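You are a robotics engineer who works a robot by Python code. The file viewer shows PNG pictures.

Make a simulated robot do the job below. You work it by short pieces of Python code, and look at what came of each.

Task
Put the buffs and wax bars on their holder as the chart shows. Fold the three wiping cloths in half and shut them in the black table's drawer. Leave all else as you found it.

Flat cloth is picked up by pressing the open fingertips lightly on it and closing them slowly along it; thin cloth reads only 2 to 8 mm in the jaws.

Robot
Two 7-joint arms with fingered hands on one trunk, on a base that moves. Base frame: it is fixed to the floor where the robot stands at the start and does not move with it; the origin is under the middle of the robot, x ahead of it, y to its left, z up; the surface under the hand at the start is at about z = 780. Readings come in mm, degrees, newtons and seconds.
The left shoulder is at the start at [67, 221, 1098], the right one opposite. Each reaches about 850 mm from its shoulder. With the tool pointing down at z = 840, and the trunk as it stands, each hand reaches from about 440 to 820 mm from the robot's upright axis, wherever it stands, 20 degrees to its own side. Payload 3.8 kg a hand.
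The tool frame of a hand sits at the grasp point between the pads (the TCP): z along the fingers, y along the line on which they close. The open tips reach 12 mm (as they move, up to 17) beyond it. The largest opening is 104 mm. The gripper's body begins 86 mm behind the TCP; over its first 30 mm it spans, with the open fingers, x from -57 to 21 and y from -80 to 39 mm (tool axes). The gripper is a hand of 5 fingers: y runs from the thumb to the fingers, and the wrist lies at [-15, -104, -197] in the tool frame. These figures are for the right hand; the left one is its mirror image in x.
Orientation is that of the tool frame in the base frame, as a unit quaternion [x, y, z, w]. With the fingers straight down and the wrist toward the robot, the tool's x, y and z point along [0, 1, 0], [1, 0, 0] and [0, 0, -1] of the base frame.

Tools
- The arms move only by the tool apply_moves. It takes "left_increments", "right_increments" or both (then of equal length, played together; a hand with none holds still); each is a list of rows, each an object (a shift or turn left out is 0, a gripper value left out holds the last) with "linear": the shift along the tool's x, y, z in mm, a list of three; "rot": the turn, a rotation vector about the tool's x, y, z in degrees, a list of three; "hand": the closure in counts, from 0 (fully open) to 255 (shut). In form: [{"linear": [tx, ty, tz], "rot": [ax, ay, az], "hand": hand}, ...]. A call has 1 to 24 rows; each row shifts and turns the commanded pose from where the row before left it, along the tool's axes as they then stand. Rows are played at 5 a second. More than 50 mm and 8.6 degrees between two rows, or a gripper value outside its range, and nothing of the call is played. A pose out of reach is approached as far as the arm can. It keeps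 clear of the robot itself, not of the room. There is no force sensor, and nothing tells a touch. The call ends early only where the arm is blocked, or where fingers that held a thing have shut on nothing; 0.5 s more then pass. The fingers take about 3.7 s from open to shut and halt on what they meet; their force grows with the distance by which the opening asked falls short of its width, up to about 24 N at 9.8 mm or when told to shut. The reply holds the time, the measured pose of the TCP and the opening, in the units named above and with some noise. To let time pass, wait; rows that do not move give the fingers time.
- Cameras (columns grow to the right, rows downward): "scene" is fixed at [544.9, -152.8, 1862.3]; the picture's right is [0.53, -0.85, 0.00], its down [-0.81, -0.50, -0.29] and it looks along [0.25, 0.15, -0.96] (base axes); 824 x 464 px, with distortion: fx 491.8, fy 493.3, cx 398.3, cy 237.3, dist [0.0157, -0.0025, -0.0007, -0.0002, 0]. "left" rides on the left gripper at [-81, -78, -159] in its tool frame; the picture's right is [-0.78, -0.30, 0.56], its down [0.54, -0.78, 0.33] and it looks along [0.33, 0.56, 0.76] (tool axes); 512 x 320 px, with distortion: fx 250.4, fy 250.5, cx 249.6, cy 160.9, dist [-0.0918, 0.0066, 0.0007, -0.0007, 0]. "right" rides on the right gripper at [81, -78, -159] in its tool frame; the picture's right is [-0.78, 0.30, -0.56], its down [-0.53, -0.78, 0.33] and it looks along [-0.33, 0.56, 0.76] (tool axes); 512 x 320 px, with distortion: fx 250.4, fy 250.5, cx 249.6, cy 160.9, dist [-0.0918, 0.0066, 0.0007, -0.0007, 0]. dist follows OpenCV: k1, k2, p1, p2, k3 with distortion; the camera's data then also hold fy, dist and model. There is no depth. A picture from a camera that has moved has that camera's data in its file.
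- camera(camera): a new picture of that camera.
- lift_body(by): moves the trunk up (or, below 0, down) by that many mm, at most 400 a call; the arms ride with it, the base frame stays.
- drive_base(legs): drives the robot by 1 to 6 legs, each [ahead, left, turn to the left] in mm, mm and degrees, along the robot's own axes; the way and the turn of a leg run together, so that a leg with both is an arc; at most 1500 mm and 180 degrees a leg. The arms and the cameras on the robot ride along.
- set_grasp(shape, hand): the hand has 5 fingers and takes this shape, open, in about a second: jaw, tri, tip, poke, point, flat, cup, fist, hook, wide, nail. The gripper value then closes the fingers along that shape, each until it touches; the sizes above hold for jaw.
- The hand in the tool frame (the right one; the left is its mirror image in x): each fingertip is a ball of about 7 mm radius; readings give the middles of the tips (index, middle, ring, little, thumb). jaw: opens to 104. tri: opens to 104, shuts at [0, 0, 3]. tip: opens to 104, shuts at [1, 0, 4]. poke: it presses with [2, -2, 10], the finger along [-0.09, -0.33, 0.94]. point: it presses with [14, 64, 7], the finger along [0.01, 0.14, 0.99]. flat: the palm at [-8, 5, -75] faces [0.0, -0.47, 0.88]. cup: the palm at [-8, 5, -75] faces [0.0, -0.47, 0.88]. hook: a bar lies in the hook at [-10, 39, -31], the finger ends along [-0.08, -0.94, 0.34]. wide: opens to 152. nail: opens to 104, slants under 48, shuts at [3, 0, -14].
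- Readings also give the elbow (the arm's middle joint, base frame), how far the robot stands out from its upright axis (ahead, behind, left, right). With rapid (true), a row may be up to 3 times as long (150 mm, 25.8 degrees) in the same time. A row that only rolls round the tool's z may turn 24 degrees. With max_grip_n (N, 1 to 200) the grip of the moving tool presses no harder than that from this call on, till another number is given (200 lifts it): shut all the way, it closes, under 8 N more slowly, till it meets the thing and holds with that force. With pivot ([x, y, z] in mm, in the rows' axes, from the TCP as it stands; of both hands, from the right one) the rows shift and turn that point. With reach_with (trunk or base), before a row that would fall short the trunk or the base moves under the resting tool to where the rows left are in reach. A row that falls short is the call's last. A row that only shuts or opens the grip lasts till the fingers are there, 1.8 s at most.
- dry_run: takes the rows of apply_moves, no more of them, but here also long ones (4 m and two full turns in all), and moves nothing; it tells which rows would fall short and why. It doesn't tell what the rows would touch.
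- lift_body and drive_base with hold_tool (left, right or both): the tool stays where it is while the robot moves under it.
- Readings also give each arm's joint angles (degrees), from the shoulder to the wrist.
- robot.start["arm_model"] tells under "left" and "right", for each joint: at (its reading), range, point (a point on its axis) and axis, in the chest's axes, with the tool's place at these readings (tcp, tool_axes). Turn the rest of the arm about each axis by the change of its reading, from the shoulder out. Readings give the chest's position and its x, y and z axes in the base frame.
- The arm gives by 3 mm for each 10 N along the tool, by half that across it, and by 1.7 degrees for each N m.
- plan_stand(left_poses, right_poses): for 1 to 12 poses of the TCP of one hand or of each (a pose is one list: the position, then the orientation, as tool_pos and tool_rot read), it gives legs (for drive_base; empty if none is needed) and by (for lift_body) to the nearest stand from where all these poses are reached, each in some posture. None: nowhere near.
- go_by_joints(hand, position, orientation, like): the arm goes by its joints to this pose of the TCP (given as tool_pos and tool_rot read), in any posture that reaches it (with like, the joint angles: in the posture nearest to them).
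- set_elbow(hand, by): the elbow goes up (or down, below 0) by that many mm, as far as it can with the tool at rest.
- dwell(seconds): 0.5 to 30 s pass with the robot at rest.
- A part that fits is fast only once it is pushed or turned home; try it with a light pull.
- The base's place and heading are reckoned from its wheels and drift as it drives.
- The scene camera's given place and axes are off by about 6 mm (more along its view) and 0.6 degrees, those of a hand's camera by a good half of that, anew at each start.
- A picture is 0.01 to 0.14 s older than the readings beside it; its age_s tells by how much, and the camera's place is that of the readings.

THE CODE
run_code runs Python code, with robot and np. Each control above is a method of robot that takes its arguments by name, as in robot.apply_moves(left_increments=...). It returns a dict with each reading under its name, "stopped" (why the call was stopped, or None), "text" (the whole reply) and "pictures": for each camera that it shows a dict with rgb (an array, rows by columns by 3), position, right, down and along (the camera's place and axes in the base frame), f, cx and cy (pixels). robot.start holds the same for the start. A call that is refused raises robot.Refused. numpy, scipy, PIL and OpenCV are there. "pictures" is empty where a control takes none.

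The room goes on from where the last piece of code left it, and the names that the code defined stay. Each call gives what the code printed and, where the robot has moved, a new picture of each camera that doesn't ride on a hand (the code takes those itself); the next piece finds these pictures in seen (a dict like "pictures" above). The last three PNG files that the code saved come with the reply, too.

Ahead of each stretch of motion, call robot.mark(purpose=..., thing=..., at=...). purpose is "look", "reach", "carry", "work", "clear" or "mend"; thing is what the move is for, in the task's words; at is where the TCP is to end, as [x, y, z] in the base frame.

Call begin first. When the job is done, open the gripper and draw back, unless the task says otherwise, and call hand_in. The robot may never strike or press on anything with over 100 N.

Request:
begin()

```text
The code runs in /workdir/runs/start0.
clock: 0.0
left_tool_pos: [511.1, 309.4, 905.4]
left_tool_rot: [0.705, 0.709, -0.003, -0.002]
left_finger_gap: 103.7
left_shape: jaw
left_fingertips: [[-6.4, 57.6, 3.0], [11.1, 58.8, 3.7], [27.7, 60.2, 0.2], [42.8, 56.4, -19.2], [0.1, -58.9, 1.8]]
left_joint angles: [30.6, 36.1, 3.6, 121.5, 35.8, -100.3, 15.8]
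left_elbow: [171.9, 393.9, 885.0]
right_tool_pos: [578.2, -139.5, 820.0]
right_tool_rot: [0.705, 0.709, 0.0, -0.001]
right_finger_gap: 103.7
right_shape: jaw
right_fingertips: [[5.6, 57.0, 3.1], [-11.0, 58.9, 3.4], [-28.9, 58.5, 0.4], [-42.8, 56.4, -19.0], [0.1, -59.6, 2.4]]
right_joint angles: [51.1, 34.4, -42.0, 106.3, 27.2, -84.3, 43.6]
right_elbow: [245.0, -370.0, 918.0]
trunk travel left (down, up): [-181.0, 276.0]
robot x, y, heading: [-2.5, -1.4, -0.1]
stands out: [660.0, 320.0, 470.0, 450.0]
chest position: [27.6, 0.2, 1105.4]
chest axes: [[0.9801, 0.0, -0.1983], [0.0, 1.0, 0.0], [0.1983, 0.0, 0.9801]]
at 0 s; pictures: scene
```

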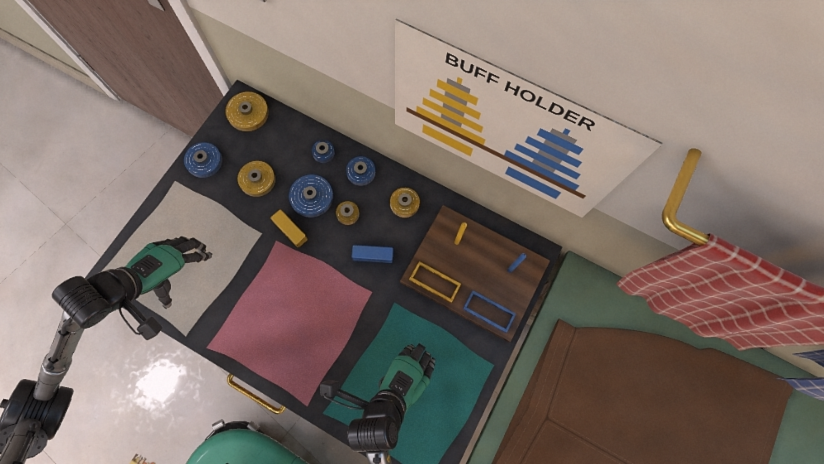

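```python
import numpy as np, cv2, json
from PIL import Image
print(robot.start.keys())
print(robot.start['text'] if 'text' in robot.start else '')
print(robot.start['arm_model'])
print([m for m in dir(robot) if not m.startswith('_')])
P={}
for c in ['scene','left','right']:
    r=robot.camera(camera=c)
    p=r['pictures'][c]; P[c]=p
    print(c,{k:v for k,v in p.items() if k!='rgb'})
    im=Image.fromarray(p['rgb']); im=im.resize((im.width*2,im.height*2),Image.LANCZOS); im.save(f'{c}.png')
```

```text
dict_keys(['stopped', 'text', 'clock', 'left_tool_pos', 'left_tool_rot', 'left_finger_gap', 'left_shape', 'left_fingertips', 'left_joint angles', 'left_elbow', 'right_tool_pos', 'right_tool_rot', 'right_finger_gap', 'right_shape', 'right_fingertips', 'right_joint angles', 'right_elbow', 'trunk travel left (down, up)', 'robot x, y, heading', 'stands out', 'chest position', 'chest axes', 'pictures', 'arm_model'])
clock: 0.0
left_tool_pos: [511.1, 309.4, 905.4]
left_tool_rot: [0.705, 0.709, -0.003, -0.002]
left_finger_gap: 103.7
left_shape: jaw
left_fingertips: [[-6.4, 57.6, 3.0], [11.1, 58.8, 3.7], [27.7, 60.2, 0.2], [42.8, 56.4, -19.2], [0.1, -58.9, 1.8]]
left_joint angles: [30.6, 36.1, 3.6, 121.5, 35.8, -100.3, 15.8]
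left_elbow: [171.9, 393.9, 885.0]
right_tool_pos: [578.2, -139.5, 820.0]
right_tool_rot: [0.705, 0.709, 0.0, -0.001]
right_finger_gap: 103.7
right_shape: jaw
right_fingertips: [[5.6, 57.0, 3.1], [-11.0, 58.9, 3.4], [-28.9, 58.5, 0.4], [-42.8, 56.4, -19.0], [0.1, -59.6, 2.4]]
right_joint angles: [51.1, 34.4, -42.0, 106.3, 27.2, -84.3, 43.6]
right_elbow: [245.0, -370.0, 918.0]
trunk travel left (down, up): [-181.0, 276.0]
robot x, y, heading: [-2.5, -1.4, -0.1]
stands out: [660.0, 320.0, 470.0, 450.0]
chest position: [27.6, 0.2, 1105.4]
chest axes: [[0.9801, 0.0, -0.1983], [0.0, 1.0, 0.0], [0.1983, 0.0, 0.9801]]
{'left': {'at': [30.58, 36.06, 3.58, 121.46, 35.82, -100.27, 15.8], 'range': [[-66.0, 170.0], [-23.0, 147.0], [-147.0, 147.0], [2.0, 144.0], [-164.0, 164.0], [-115.0, 115.0], [-172.0, 172.0]], 'point': [[39.7, 152.0, 0.2], [39.7, 221.1, 0.2], [75.7, 272.6, -60.7], [184.7, 394.4, -187.0], [260.7, 382.4, -109.8], [372.7, 323.4, 73.9], [413.6, 323.7, 37.1]], 'axis': [[0.0, -1.0, 0.0], [0.8608, 0.0, 0.509], [-0.4115, -0.5886, 0.6958], [0.3528, -0.8068, -0.4739], [-0.502, 0.2642, -0.8235], [-0.176, -0.9635, -0.2018], [-0.7436, -0.0042, 0.6686]], 'slides': [False, False, False, False, False, False, False], 'tcp': [513.1, 309.2, -99.7], 'tool_axes': [[-0.0063, 1.0, -0.0008], [0.9815, 0.0063, 0.1915], [0.1915, 0.0004, -0.9815]]}, 'right': {'at': [51.1, 34.4, -41.97, 106.33, 27.19, -84.27, 43.57], 'range': [[-66.0, 170.0], [-23.0, 147.0], [-147.0, 147.0], [2.0, 144.0], [-164.0, 164.0], [-115.0, 115.0], [-172.0, 172.0]], 'point': [[39.7, -152.1, 0.2], [39.7, -221.1, 0.2], [95.9, -270.6, -45.2], [249.7, -369.8, -140.9], [332.0, -309.0, -103.1], [454.5, -155.5, 2.5], [495.6, -155.2, -34.0]], 'axis': [[0.0, -1.0, 0.0], [-0.6277, 0.0, -0.7785], [0.6423, -0.565, -0.5179], [0.0927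, -0.6135, 0.7842], [0.5495, 0.6884, 0.4735], [0.4619, -0.7225, 0.5143], [0.7476, 0.0052, -0.6641]], 'slides': [False, False, False, False, False, False, False], 'tcp': [595.7, -139.4, -170.2], 'tool_axes': [[-0.0057, 1.0, 0.0014], [0.9803, 0.0053, 0.1974], [0.1974, 0.0025, -0.9803]]}}
['Refused', 'start']
scene {'position': array([ 544.9, -152.8, 1862.3]), 'right': array([ 0.5271, -0.8498,  0.    ]), 'down': array([-0.8123, -0.5039, -0.2937]), 'along': array([ 0.2496,  0.1548, -0.9559]), 'f': 491.8, 'cx': 398.3, 'cy': 237.3, 'fy': 493.3, 'dist': array([ 0.0157, -0.0025, -0.0007, -0.0002,  0.    ]), 'model': 'radial', 'age_s': 0.081}
left {'position': array([ 433.9,  226.9, 1064.3]), 'right': array([-0.2963, -0.7765, -0.5562]), 'down': array([-0.7817,  0.5318, -0.3259]), 'along': array([ 0.5489,  0.3382, -0.7645]), 'f': 250.4, 'cx': 249.6, 'cy': 160.9, 'fy': 250.5, 'dist': array([-0.0918,  0.0066,  0.0007, -0.0007,  0.    ]), 'model': 'radial', 'age_s': 0.017}
right {'position': array([500. , -59.3, 978.8]), 'right': array([ 0.2996, -0.7772,  0.5535]), 'down': array([-0.7752, -0.5365, -0.3338]), 'along': array([ 0.5563, -0.329 , -0.7631]), 'f': 250.4, 'cx': 249.6, 'cy': 160.9, 'fy': 250.5, 'dist': array([-0.0918,  0.0066,  0.0007, -0.0007,  0.    ]), 'model': 'radial', 'age_s': 0.032}
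at 0 s; pictures: scene.png, left.png, right.png
```

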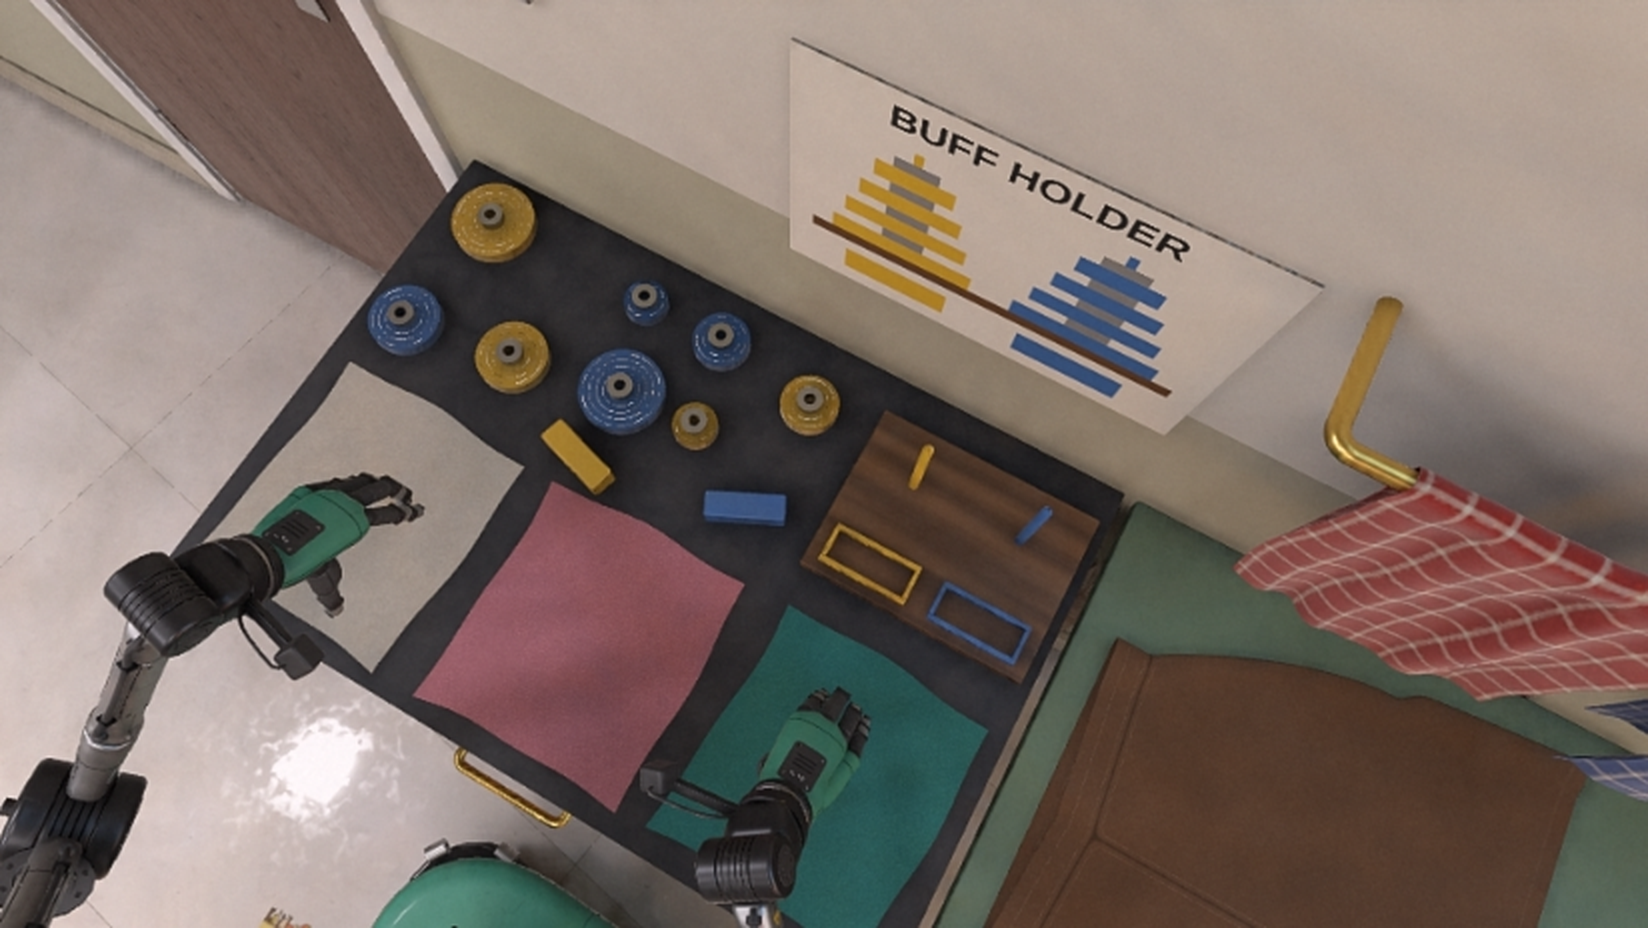

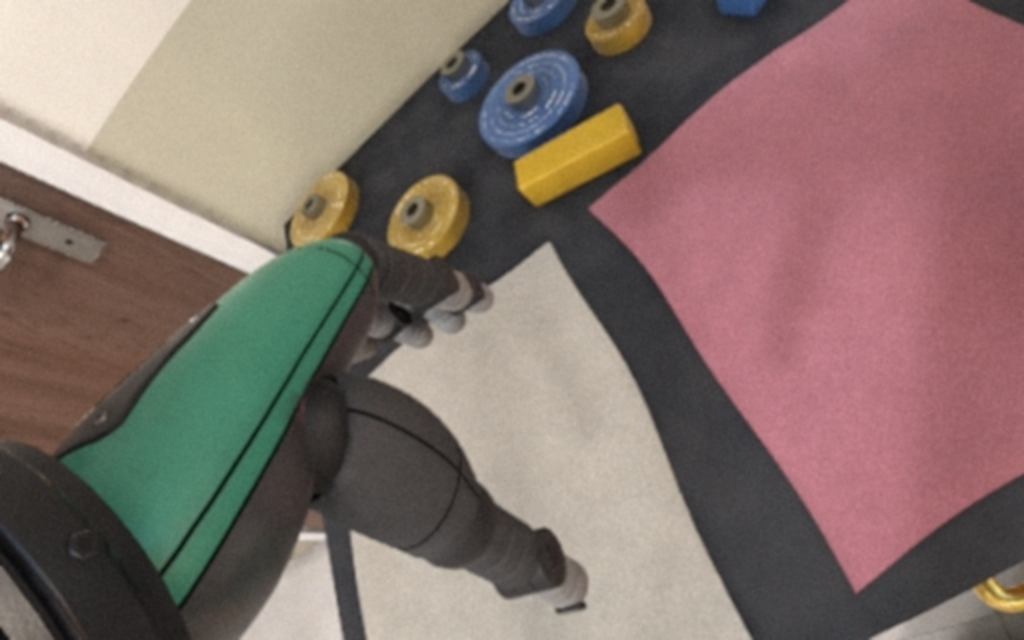

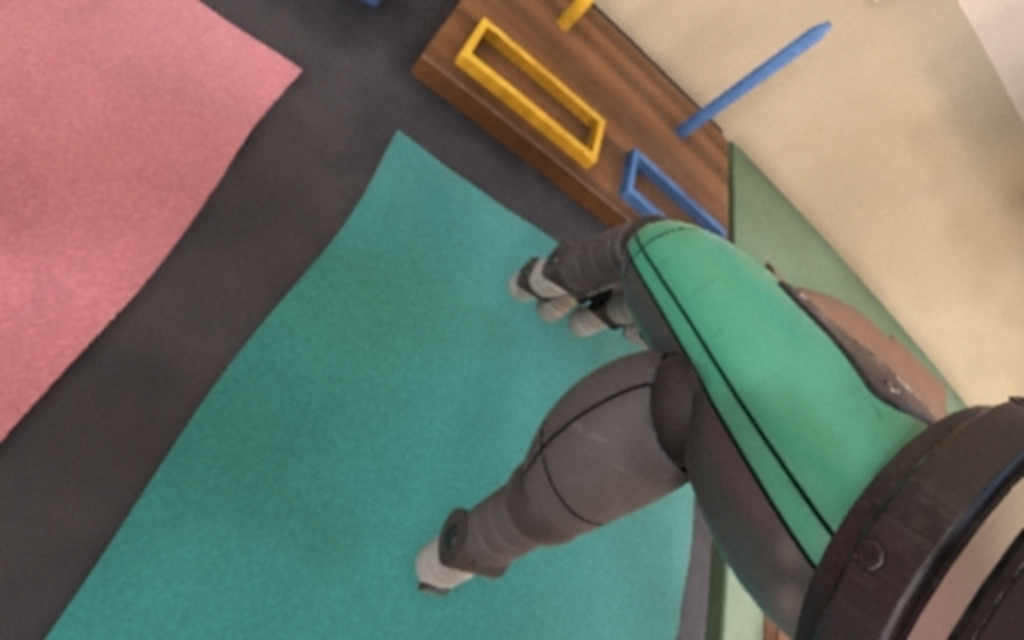

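```python
from scipy.spatial.transform import Rotation as Rot
def Kof(p): return np.array([[p['f'],0,p['cx']],[0,p['fy'],p['cy']],[0,0,1.]])
def Rof(p): return np.array([p['right'],p['down'],p['along']])
def ray(p,u,v):
    n=cv2.undistortPoints(np.array([[[u,v]]],float),Kof(p),np.array(p['dist']))[0,0]
    d=Rof(p).T@np.array([n[0],n[1],1.]); return np.array(p['position'],float),d/np.linalg.norm(d)
def bp(p,u,v,z):
    o,d=ray(p,u,v); return o+d*(z-o[2])/d[2]
def proj(p,X):
    X=np.atleast_2d(np.array(X,float)); c=(X-np.array(p['position']))@Rof(p).T
    x=c[:,0]/c[:,2]; y=c[:,1]/c[:,2]; k1,k2,p1,p2,k3=p['dist']; r2=x*x+y*y
    f=1+k1*r2+k2*r2*r2+k3*r2**3
    xd=x*f+2*p1*x*y+p2*(r2+2*x*x); yd=y*f+p1*(r2+2*y*y)+2*p2*x*y
    uv=np.stack([p['f']*xd+p['cx'],p['fy']*yd+p['cy']],1)
    uv[(c[:,2]<=0)|(r2>3.5)]=-1e4
    return uv
def tri(obs):
    A=np.zeros((3,3));b=np.zeros(3);rs=[]
    for p,u,v in obs:
        o,d=ray(p,u,v); M=np.eye(3)-np.outer(d,d); A+=M;b+=M@o; rs.append((o,M))
    X=np.linalg.solve(A,b); return X,[float(np.linalg.norm(M@(X-o))) for o,M in rs]
def top(p,z,x0,x1,y0,y1,s=1.5,grid=50,name=None):
    xs=x1-np.arange(int((x1-x0)*s))/s; ys=y1-np.arange(int((y1-y0)*s))/s
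    YY,XX=np.meshgrid(ys,xs); uv=proj(p,np.stack([XX.ravel(),YY.ravel(),np.full(XX.size,z)],1)).astype(np.float32)
    im=cv2.remap(p['rgb'],uv[:,0].reshape(XX.shape),uv[:,1].reshape(XX.shape),cv2.INTER_CUBIC)
    if grid:
        ov=im.copy()
        for x in range(int(np.ceil(x0/grid))*grid,int(x1)+1,grid):
            r=int(round((x1-x)*s)); cv2.line(ov,(0,r),(im.shape[1],r),(255,255,255),1); cv2.putText(im,str(x),(2,r-2),0,0.45,(255,255,0),1);cv2.putText(ov,str(x),(2,r-2),0,0.45,(255,255,0),1)
        for y in range(int(np.ceil(y0/grid))*grid,int(y1)+1,grid):
            c=int(round((y1-y)*s)); cv2.line(ov,(c,0),(c,im.shape[0]),(255,255,255),1); cv2.putText(im,str(y),(c+2,12),0,0.45,(255,255,0),1);cv2.putText(ov,str(y),(c+2,12),0,0.45,(255,255,0),1)
        im=cv2.addWeighted(im,0.75,ov,0.25,0)
    if name: Image.fromarray(im).save(name)
    return im
def crop(p,u0,v0,u1,v1,s=6,name=None,step=10,gain=1.0):
    a=np.clip(p['rgb'].astype(np.float32)*gain,0,255).astype(np.uint8)
    M=np.array([[s,0,-u0*s],[0,s,-v0*s]],float)
    im=cv2.warpAffine(a,M,((u1-u0)*s,(v1-v0)*s),flags=cv2.INTER_CUBIC)
    for u in range(-(-u0//step)*step,u1,step):
        cv2.line(im,((u-u0)*s,0),((u-u0)*s,6),(255,255,255),1); cv2.putText(im,str(u),((u-u0)*s-10,18),0,0.35,(255,255,255),1)
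    for v in range(-(-v0//step)*step,v1,step):
        cv2.line(im,(0,(v-v0)*s),(6,(v-v0)*s),(255,255,255),1); cv2.putText(im,str(v),(8,(v-v0)*s+4),0,0.35,(255,255,255),1)
    if name: Image.fromarray(im).save(name)
    return im
def avgpic(c,n=6):
    ps=[robot.camera(camera=c)['pictures'][c] for i in range(n)]
    p=dict(ps[-1]); p['rgb']=np.mean([q['rgb'].astype(np.float32) for q in ps],0).round().astype(np.uint8)
    p['position']=np.mean([q['position'] for q in ps],0)
    for k in ['right','down','along']:
        v=np.mean([q[k] for q in ps],0); p[k]=v/np.linalg.norm(v)
    return p
S0=avgpic('scene',8); L0=avgpic('left'); R0=avgpic('right')
top(S0,780,300,1050,-400,700,1.4,name='top.png')
# chart
src=np.float32([[396,19],[662,143],[583,217],[395,124]]); dst=np.float32([[0,0],[1200,0],[1200,800],[0,800]])
Image.fromarray(cv2.warpPerspective(S0['rgb'],cv2.getPerspectiveTransform(src,dst),(1200,800),flags=cv2.INTER_CUBIC)).save('chart.png')
crop(S0,175,75,435,275,6,'buffs.png')
```

```text
at 0 s; pictures: top.png, chart.png, buffs.png
```

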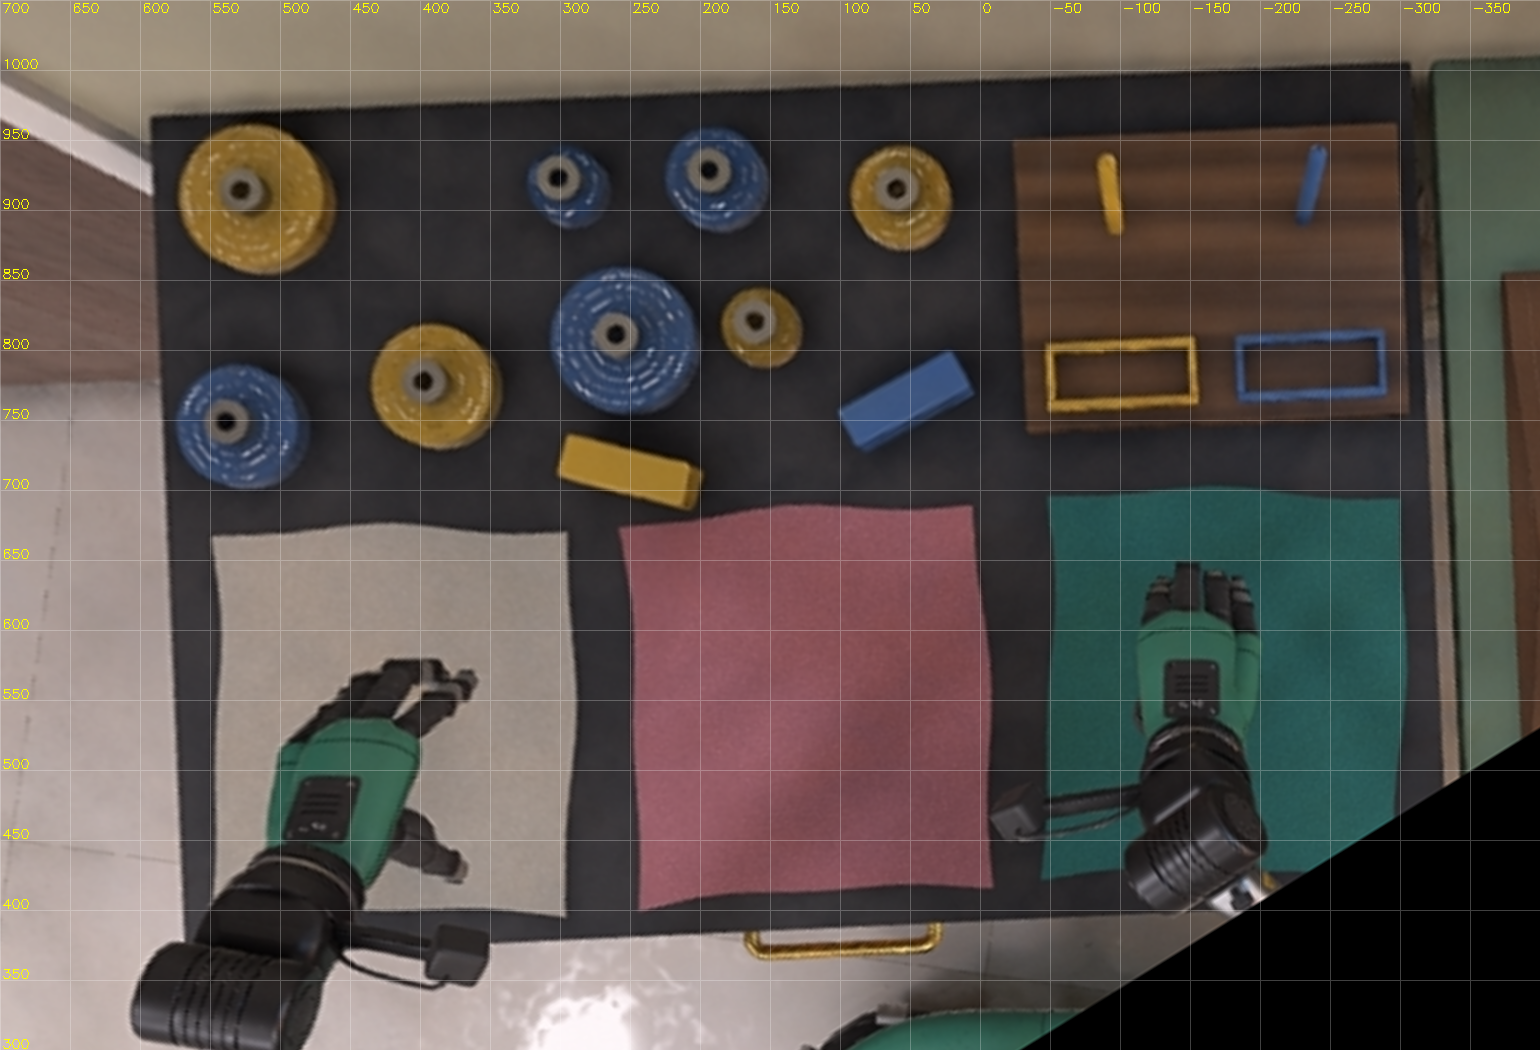

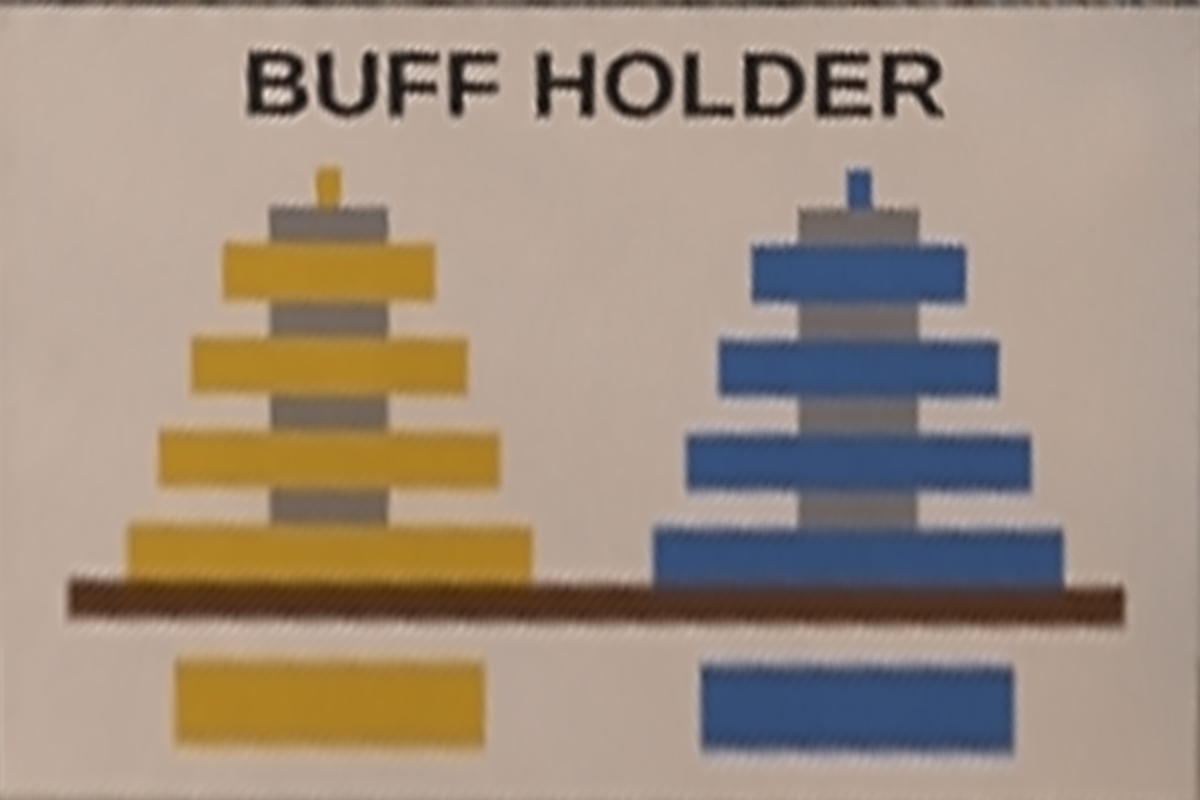

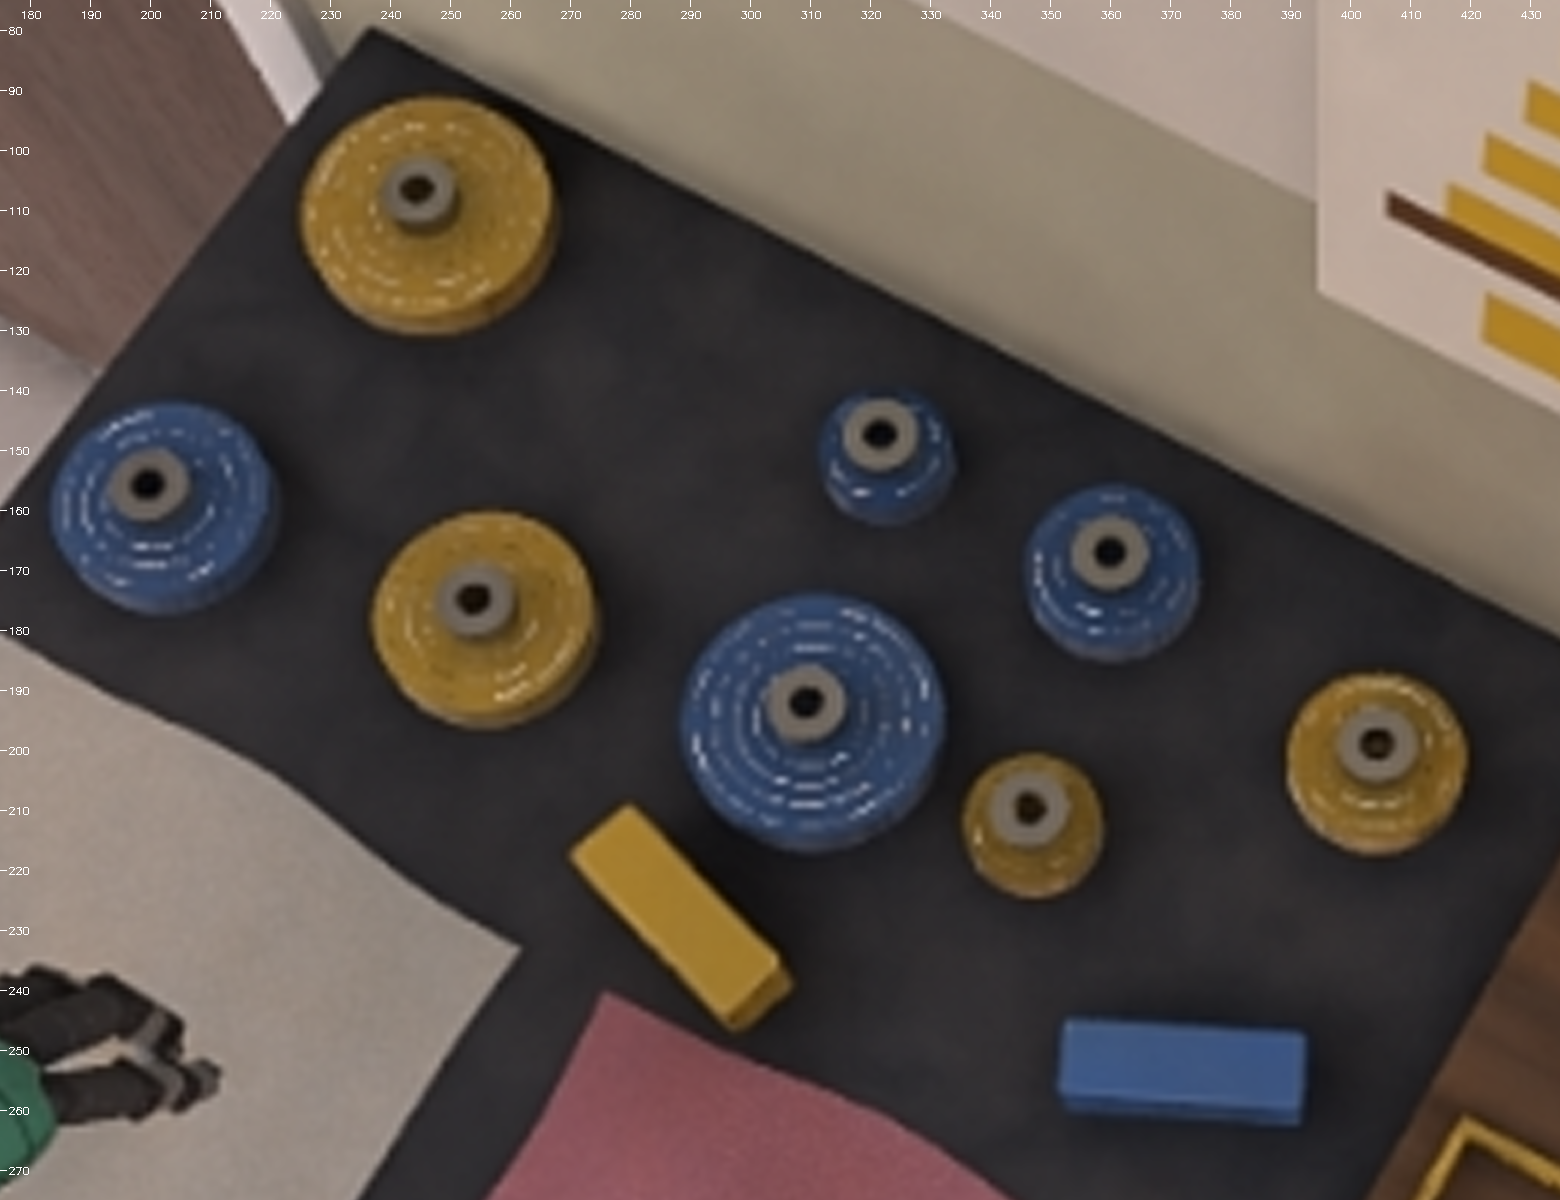

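```python
crop(L0,130,0,390,140,6,'a.png'); crop(R0,190,0,430,130,6,'b.png'); crop(S0,390,195,570,350,8,'c.png')
```

```text
at 0 s; pictures: a.png, b.png, c.png
```

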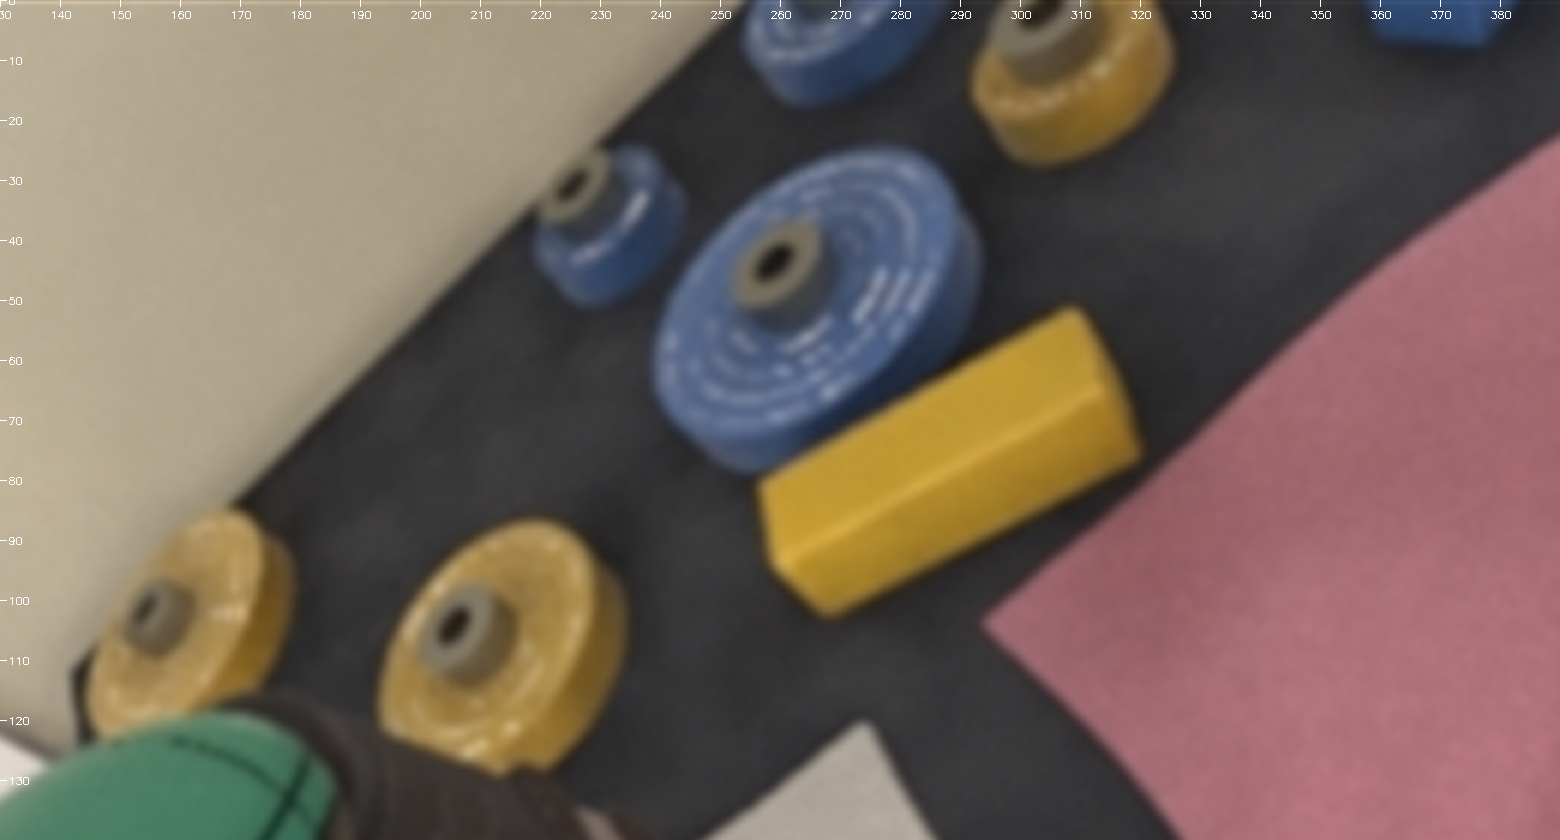

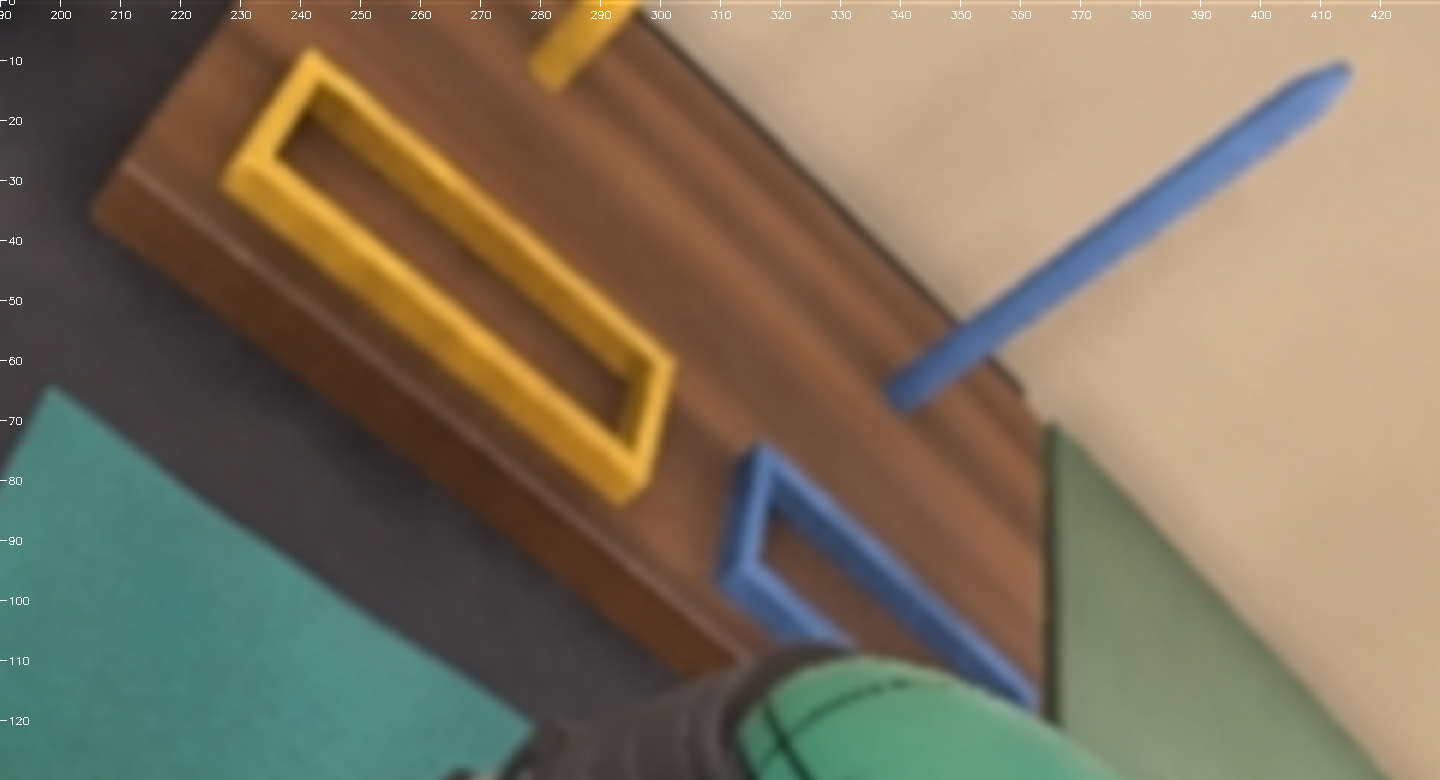

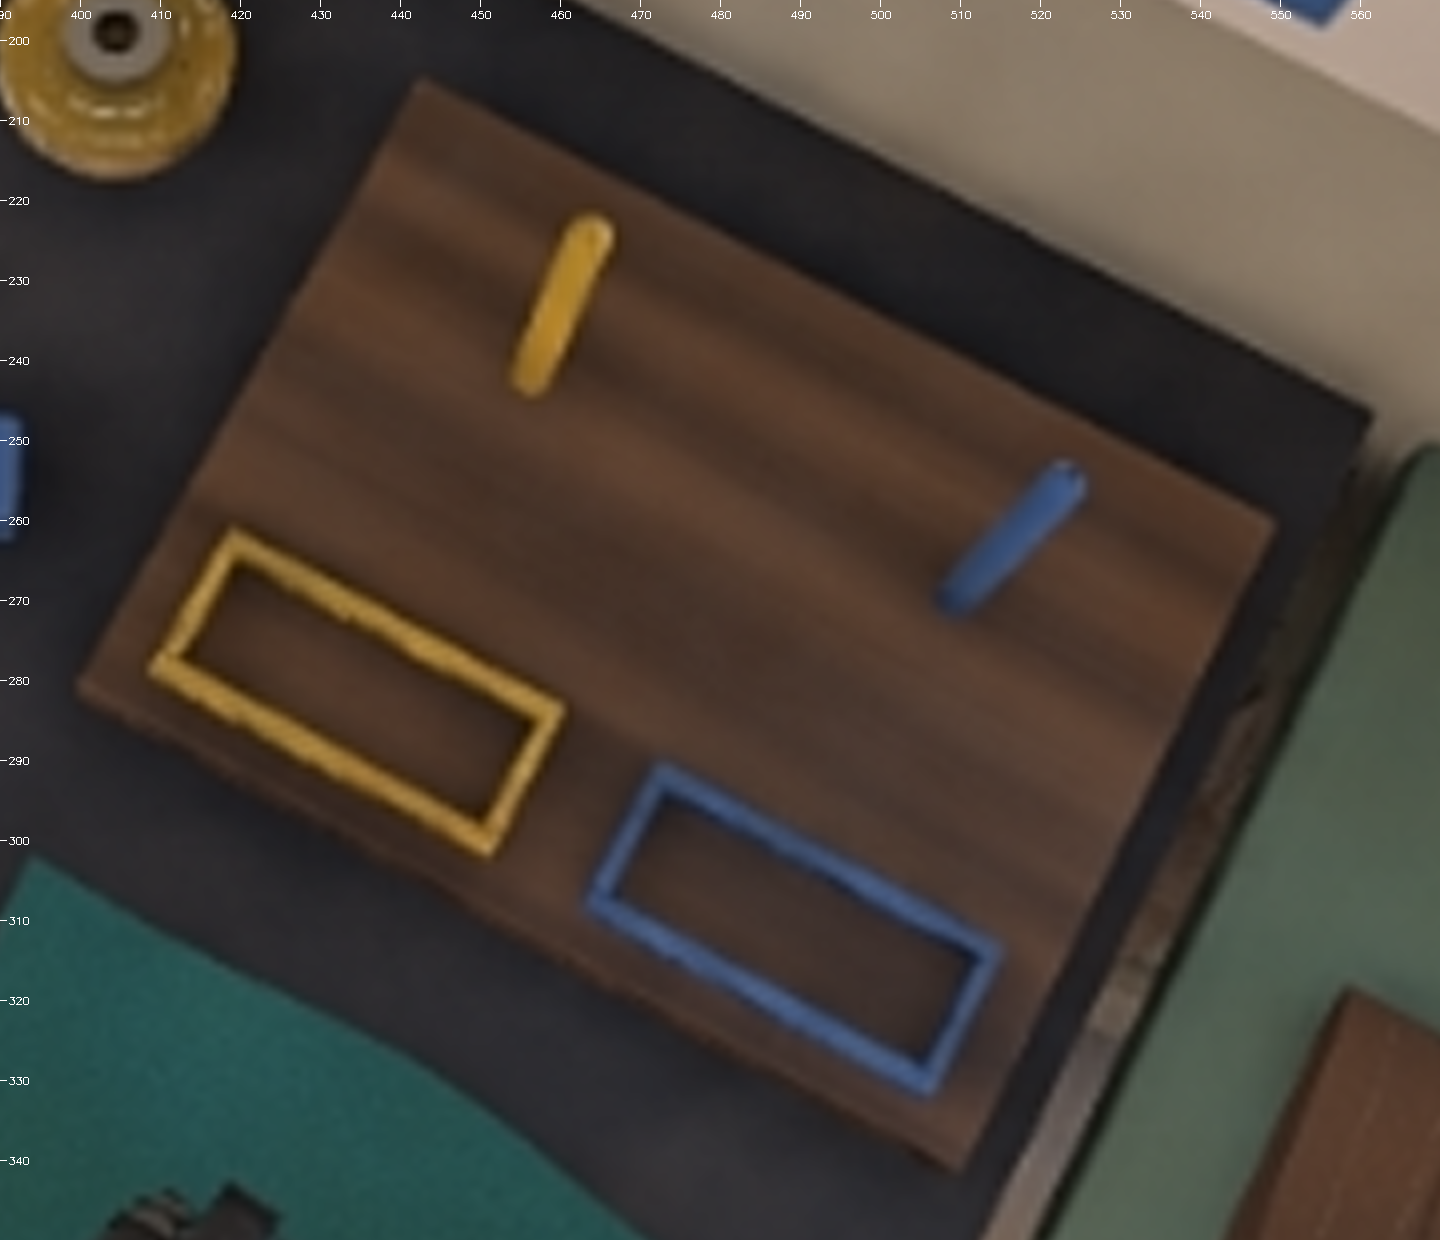

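```python
np.set_printoptions(precision=1,suppress=True)
pairsL={'Y1':((244.3,106.4),(154.2,101.8)),'Y2':((253.9,174.7),(205.5,104.3)),'B1':((309.3,192.0),(258.8,43.5)),'B4':((321.7,147.2),(225.2,30.8)),
'wcFR':((261.8,232.9),(274.3,119.8)),'pinkFL':((275.7,240.0),(293.4,103.7)),'ybarTopNL':((270,217.5),(259.5,94.5)),'ybarTopFL':((279.8,208.7),(256.3,80.5)),'ybarTopFR':((304.8,234.8),(309,50.8)),'ybarBotNR':((297.8,247),(320.3,75.7)),'pinkNL':((207.2,347),(428,296.7))}
for k,(a,b) in pairsL.items():
    X,e=tri([(S0,*a),(L0,*b)]); print(k,X,np.array(e), bp(S0,*a,780),bp(L0,*b,780))
pairsR={'bpegtip':((523.7,254.3),(414.5,11)),'bpegbase':((509.3,269.8),(340,66.5)),'ypegbase':((456.2,242.2),(281,12.5)),'yfFL':((418.7,261),(241.8,7.8)),'yfFR':((460.8,283.3),(302.5,60.2)),'yfNR':((451.2,301.8),(297.5,80.5)),'bfFL':((472.2,290.2),(317,73.5)),
'boardNL':((399.6,280.2),(210.5,26.8)),'tealFL':((394,302),(198.5,64)),'pinkFR':((372,292),(151,35.5))}
for k,(a,b) in pairsR.items():
    X,e=tri([(S0,*a),(R0,*b)]); print(k,X,np.array(e), bp(S0,*a,780),bp(R0,*b,780))
print(bp(R0,205,35.5,780))
```

```text
Y1 [906.4 512.2 803.9] [1.5 1.5] [914.4 529.1 780. ] [949.  536.2 780. ]
Y2 [772.  382.1 808.3] [1.4 1.4] [778.1 398.1 780. ] [808.5 397.4 780. ]
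B1 [804.3 249.1 809. ] [0.3 0.3] [811.5 260.4 780. ] [846.  251.3 780. ]
B4 [914.4 290.5 806.3] [0.1 0.1] [923.6 301.7 780. ] [963.3 297.  780. ]
wcFR [669.4 291.1 787. ] [1.3 1.3] [670.6 295.4 780. ] [674.6 291.4 780. ]
pinkFL [672.6 255.1 786.9] [0.5 0.5] [673.6 258.2 780. ] [678.2 255.3 780. ]
ybarTopNL [706.1 288.1 809.5] [1. 1.] [710.9 301.6 780. ] [737. 294. 780.]
ybarTopFL [735.2 282.3 809.1] [0.6 0.6] [740.6 295.  780. ] [769.  287.9 780. ]
ybarTopFR [713.5 197.3 811.1] [1. 1.] [719.  208.7 780. ] [747.  192.7 780. ]
ybarBotNR [685.7 203.2 786.4] [0.3 0.3] [686.7 205.5 780. ] [691.3 202.4 780. ]
pinkNL [405.2 236.3 795.2] [1.2 1.2] [402.  241.7 780. ] [404.8 236.9 780. ]
bpegtip [ 888.3 -226.   933.6] [3.1 3.1] [ 943.6 -241.4  780. ] [2222.6 -783.4  780. ]
bpegbase [ 887.  -226.1  806.8] [2.8 2.8] [ 894.5 -230.6  780. ] [ 949.2 -249.4  780. ]
ypegbase [879.4 -96.4 806.7] [1.6 1.6] [887.6 -96.6 780. ] [ 938.9 -100.4  780. ]
yfFL [795.4 -49.5 816.9] [0.6 0.6] [804.2 -46.4 780. ] [863.  -46.6 780. ]
yfFR [ 802.2 -150.7  815.2] [2.4 2.4] [ 810. -153.  780.] [ 868.5 -167.8  780. ]
yfNR [ 756.6 -152.7  816. ] [2.9 2.9] [ 762.7 -155.5  780. ] [ 815.  -170.2  780. ]
bfFL [ 802.4 -178.6  815.2] [2.9 2.9] [ 809.8 -182.3  780. ] [ 869.2 -201.2  780. ]
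boardNL [738.5 -35.9 808.7] [0.1 0.1] [743.8 -32.9 780. ] [778.7 -31.9 780. ]
tealFL [693.1 -49.3 798.5] [0.6 0.6] [695.6 -48.2 780. ] [712.9 -47.6 780. ]
pinkFR [686.7   1.7 797. ] [1.1 1.1] [688.7   5.3 780. ] [704.2   6.2 780. ]
[758.5 -33.7 780. ]
at 0 s; pictures: none, as the robot has not moved
```

```python
def Rdown(yaw=0,tilt_y=0,tilt_x=0):
    R=Rot.from_euler('z',yaw,degrees=True)*Rot.from_matrix(np.array([[0,1,0],[1,0,0],[0,0,-1.]]).T)
    return R*Rot.from_euler('y',tilt_y,degrees=True)*Rot.from_euler('x',tilt_x,degrees=True)
def pose(p,R): return [float(x) for x in p]+[float(x) for x in R.as_quat()]
def ps(**k):
    try:
        r=robot.plan_stand(**k); print(r['text'][:500]); return r
    except Exception as e: print('ERR',e)
r=ps(left_poses=[pose([906,512,795],Rdown(20)),pose([745,520,795],Rdown(20)),pose([882,-96,960],Rdown(-25)),pose([888,-226,960],Rdown(-35)),pose([888,-226,850],Rdown(-35))])
print(r.keys())
ps(left_poses=[pose([906,512,795],Rdown(0)),pose([882,-96,960],Rdown(0)),pose([888,-226,960],Rdown(0)),pose([888,-226,850],Rdown(0))])
ps(right_poses=[pose([906,512,795],Rdown(45)),pose([882,-96,960],Rdown(0)),pose([888,-226,960],Rdown(0)),pose([888,-226,850],Rdown(0))])
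ps(right_poses=[pose([914,290,795],Rdown(35)),pose([882,-96,960],Rdown(0)),pose([888,-226,960],Rdown(0)),pose([888,-226,850],Rdown(0))])
ps(right_poses=[pose([882,-96,960],Rdown(0)),pose([888,-226,960],Rdown(0)),pose([888,-226,850],Rdown(0))])
crop(S0,100,330,400,464,5,'a.png',step=20)
for z in (200,300,400,500): print(z,bp(S0,245,425,z),bp(S0,290,445,z),bp(S0,205,440,z))
for z in (680,700,720,740): print(z,bp(S0,230,382,z),bp(S0,278,411,z))
```

```text
legs: [[150.0, 75.0, 0.0], [0.0, 0.0, -60.0]]
by: -100.0
dict_keys(['stopped', 'text', 'legs', 'by', 'pictures'])
legs: [[150.0, 150.0, 0.0], [0.0, 0.0, -60.0]]
by: -100.0
legs: [[225.0, 0.0, 0.0], [0.0, 0.0, 90.0]]
by: -100.0
legs: [[150.0, 0.0, 0.0], [0.0, 0.0, 60.0]]
by: -100.0
legs: [[225.0, 0.0, 0.0]]
by: -100.0
200 [198.6 201.7 200. ] [225.7  47.  200. ] [ 98.2 281.3 200. ]
300 [219.4 180.3 300. ] [244.9  35.  300. ] [125.1 255.2 300. ]
400 [240.2 159.  400. ] [264.1  23.  400. ] [152.  229.1 400. ]
500 [261.1 137.7 500. ] [283.3  11.  500. ] [178.9 203.  500. ]
680 [354.3 184.6 680. ] [361.3  53.8 680. ]
700 [357.5 178.9 700. ] [364.4  50.3 700. ]
720 [360.7 173.2 720. ] [367.5  46.8 720. ]
740 [363.9 167.5 740. ] [370.6  43.3 740. ]
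at 0 s; pictures: scene, a.png
```

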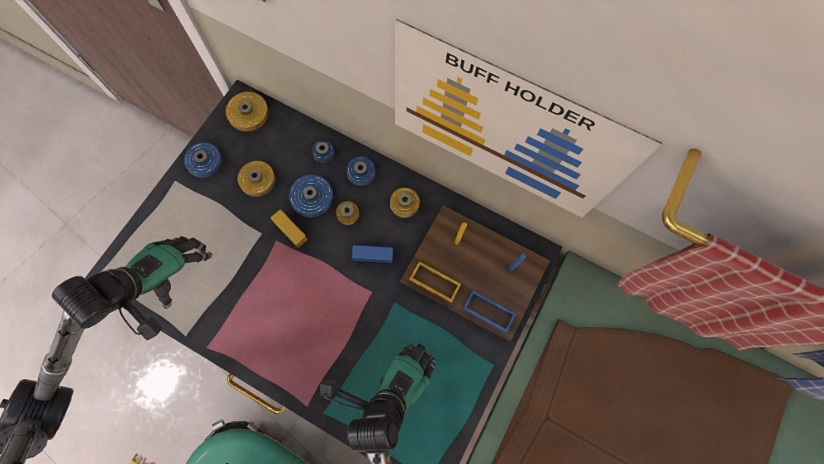

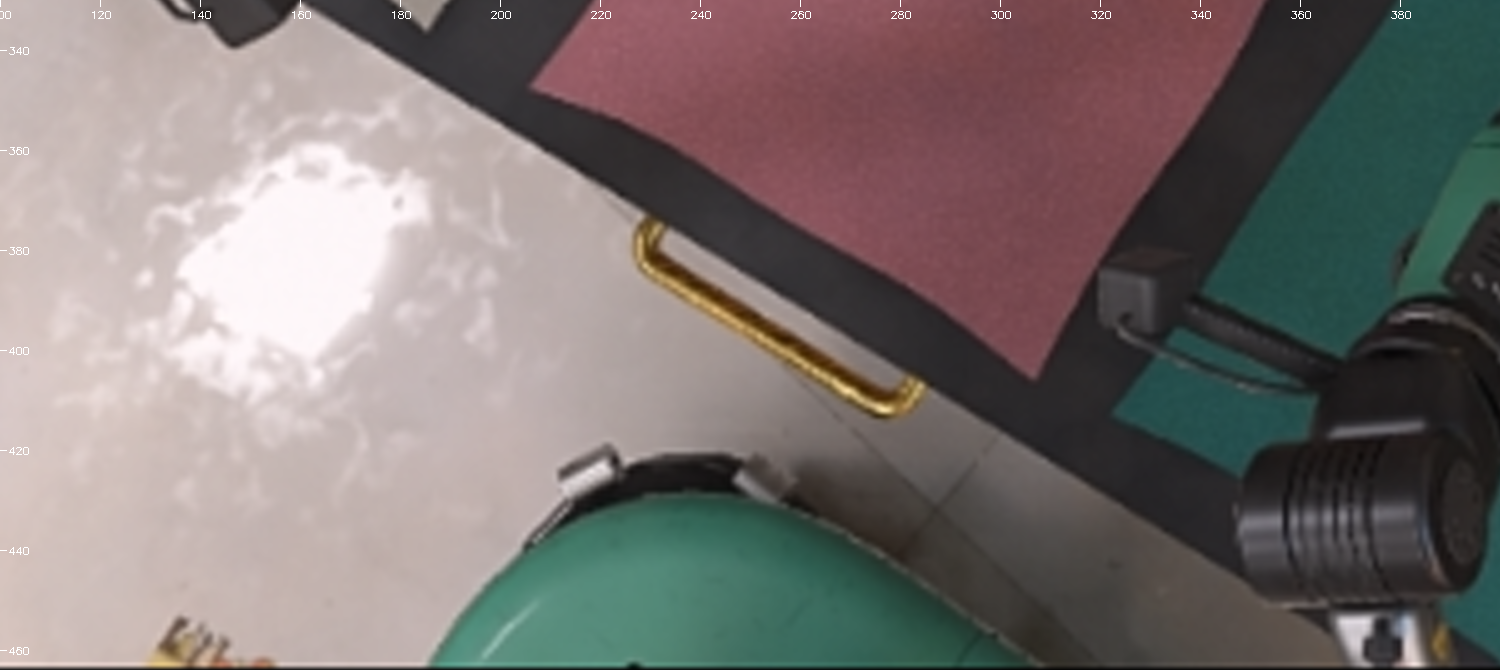

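```python
for z in (800,960):
    for x in (780,810,840,870,900,930,960,1000,1040):
        r=robot.plan_stand(right_poses=[pose([x,-221,z],Rdown(0))]); print(z,x,r['legs'],r['by'])
for z in (0,100,300,500): print(z,bp(S0,135,456,z),bp(S0,153,462,z))
import inspect
try: print(inspect.signature(robot.apply_moves), robot.apply_moves.__doc__)
except Exception as e: print(e)
```

```text
800 780 [[75.0, 0.0, 0.0]] -100.0
800 810 [[150.0, 0.0, 0.0]] 0.0
800 840 [[150.0, 0.0, 0.0]] -100.0
800 870 [[150.0, 0.0, 0.0]] -100.0
800 900 [[225.0, 0.0, 0.0]] -100.0
800 930 [[225.0, 0.0, 0.0]] -100.0
800 960 [[150.0, -75.0, 0.0], [0.0, 0.0, 30.0]] -100.0
800 1000 [[150.0, -75.0, 0.0], [0.0, 0.0, 30.0]] -100.0
800 1040 [[150.0, -75.0, 0.0], [0.0, 0.0, 30.0]] -100.0
960 780 [[150.0, 0.0, 0.0]] 0.0
960 810 [[150.0, 0.0, 0.0]] 0.0
960 840 [[150.0, 0.0, 0.0], [0.0, 0.0, 15.0]] 0.0
960 870 [[150.0, 0.0, 0.0], [0.0, 0.0, 15.0]] 0.0
960 900 [[225.0, 0.0, 0.0]] -100.0
960 930 [[150.0, -75.0, 0.0], [0.0, 0.0, 30.0]] -100.0
960 960 [[150.0, -75.0, 0.0], [0.0, 0.0, 60.0]] 0.0
960 1000 [[150.0, -75.0, 0.0], [0.0, 0.0, 60.0]] 0.0
960 1040 [[150.0, -75.0, 0.0], [0.0, 0.0, 60.0]] 0.0
0 [-122.2  507.1    0. ] [-104.4  441.9    0. ]
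100 [-86.4 471.7 100. ] [-69.5 409.9 100. ]
300 [-14.7 400.8 300. ] [  0.2 346.1 300. ]
500 [ 56.9 330.  500. ] [ 69.9 282.2 500. ]
(**given) None
at 0 s; pictures: scene
```

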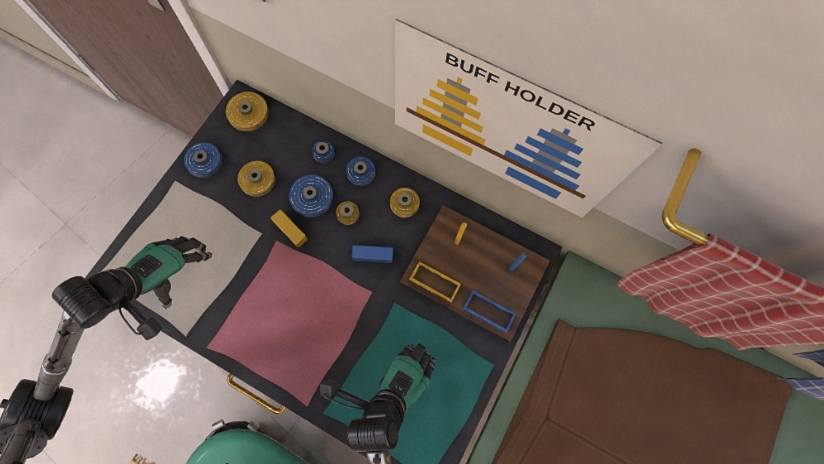

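```python
st=robot.start
def toolR(r,h): return Rot.from_quat(r[h+'_tool_rot'])
def tips_world(r,h): return np.array(r[h+'_tool_pos'])+toolR(r,h).apply(np.array(r[h+'_fingertips']))
def mark_on(im,p,X,u0,v0,s,col=(255,0,0),rad=None):
    for x in np.atleast_2d(X):
        u,v=proj(p,x)[0]
        rr=3 if rad is None else int(rad*p['f']/((x-p['position'])@p['along'])*s)
        cv2.circle(im,(int(round((u-u0)*s)),int(round((v-v0)*s))),rr,col,1)
    return im
im=crop(S0,140,225,230,320,10); mark_on(im,S0,tips_world(st,'left'),140,225,10,rad=7); 
im2=crop(S0,370,325,460,420,10); mark_on(im2,S0,tips_world(st,'right'),370,325,10,rad=7)
Image.fromarray(np.hstack([im,im2])).save('a.png')
im=crop(L0,160,120,320,320,5); mark_on(im,L0,tips_world(st,'left'),160,120,5,rad=7)
im2=crop(R0,190,110,350,310,5); mark_on(im2,R0,tips_world(st,'right'),190,110,5,rad=7)
Image.fromarray(np.hstack([im,im2])).save('b.png')
def circ(c,r,n=72):
    a=np.linspace(0,2*np.pi,n); return np.array(c)+np.stack([r*np.cos(a),r*np.sin(a),0*a],1)
def poly_on(im,p,X,u0,v0,s,col=(255,0,0)):
    uv=(proj(p,X)-[u0,v0])*s
    cv2.polylines(im,[np.round(uv*8).astype(np.int32)],False,col,1,cv2.LINE_AA,3)
im=crop(L0,185,15,305,135,10)
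for (u,v),d in (((258.8,43.5),100),((205.5,104.3),84),((225.2,30.8),52)):
    c=bp(L0,u,v,810)
    for dz,r in ((0,14.5),(-11,14.5),(-11,d/2),(-29,d/2)): poly_on(im,L0,circ(c+[0,0,dz],r),185,15,10)
Image.fromarray(im).save('c.png')
```

```text
at 0 s; pictures: a.png, b.png, c.png
```

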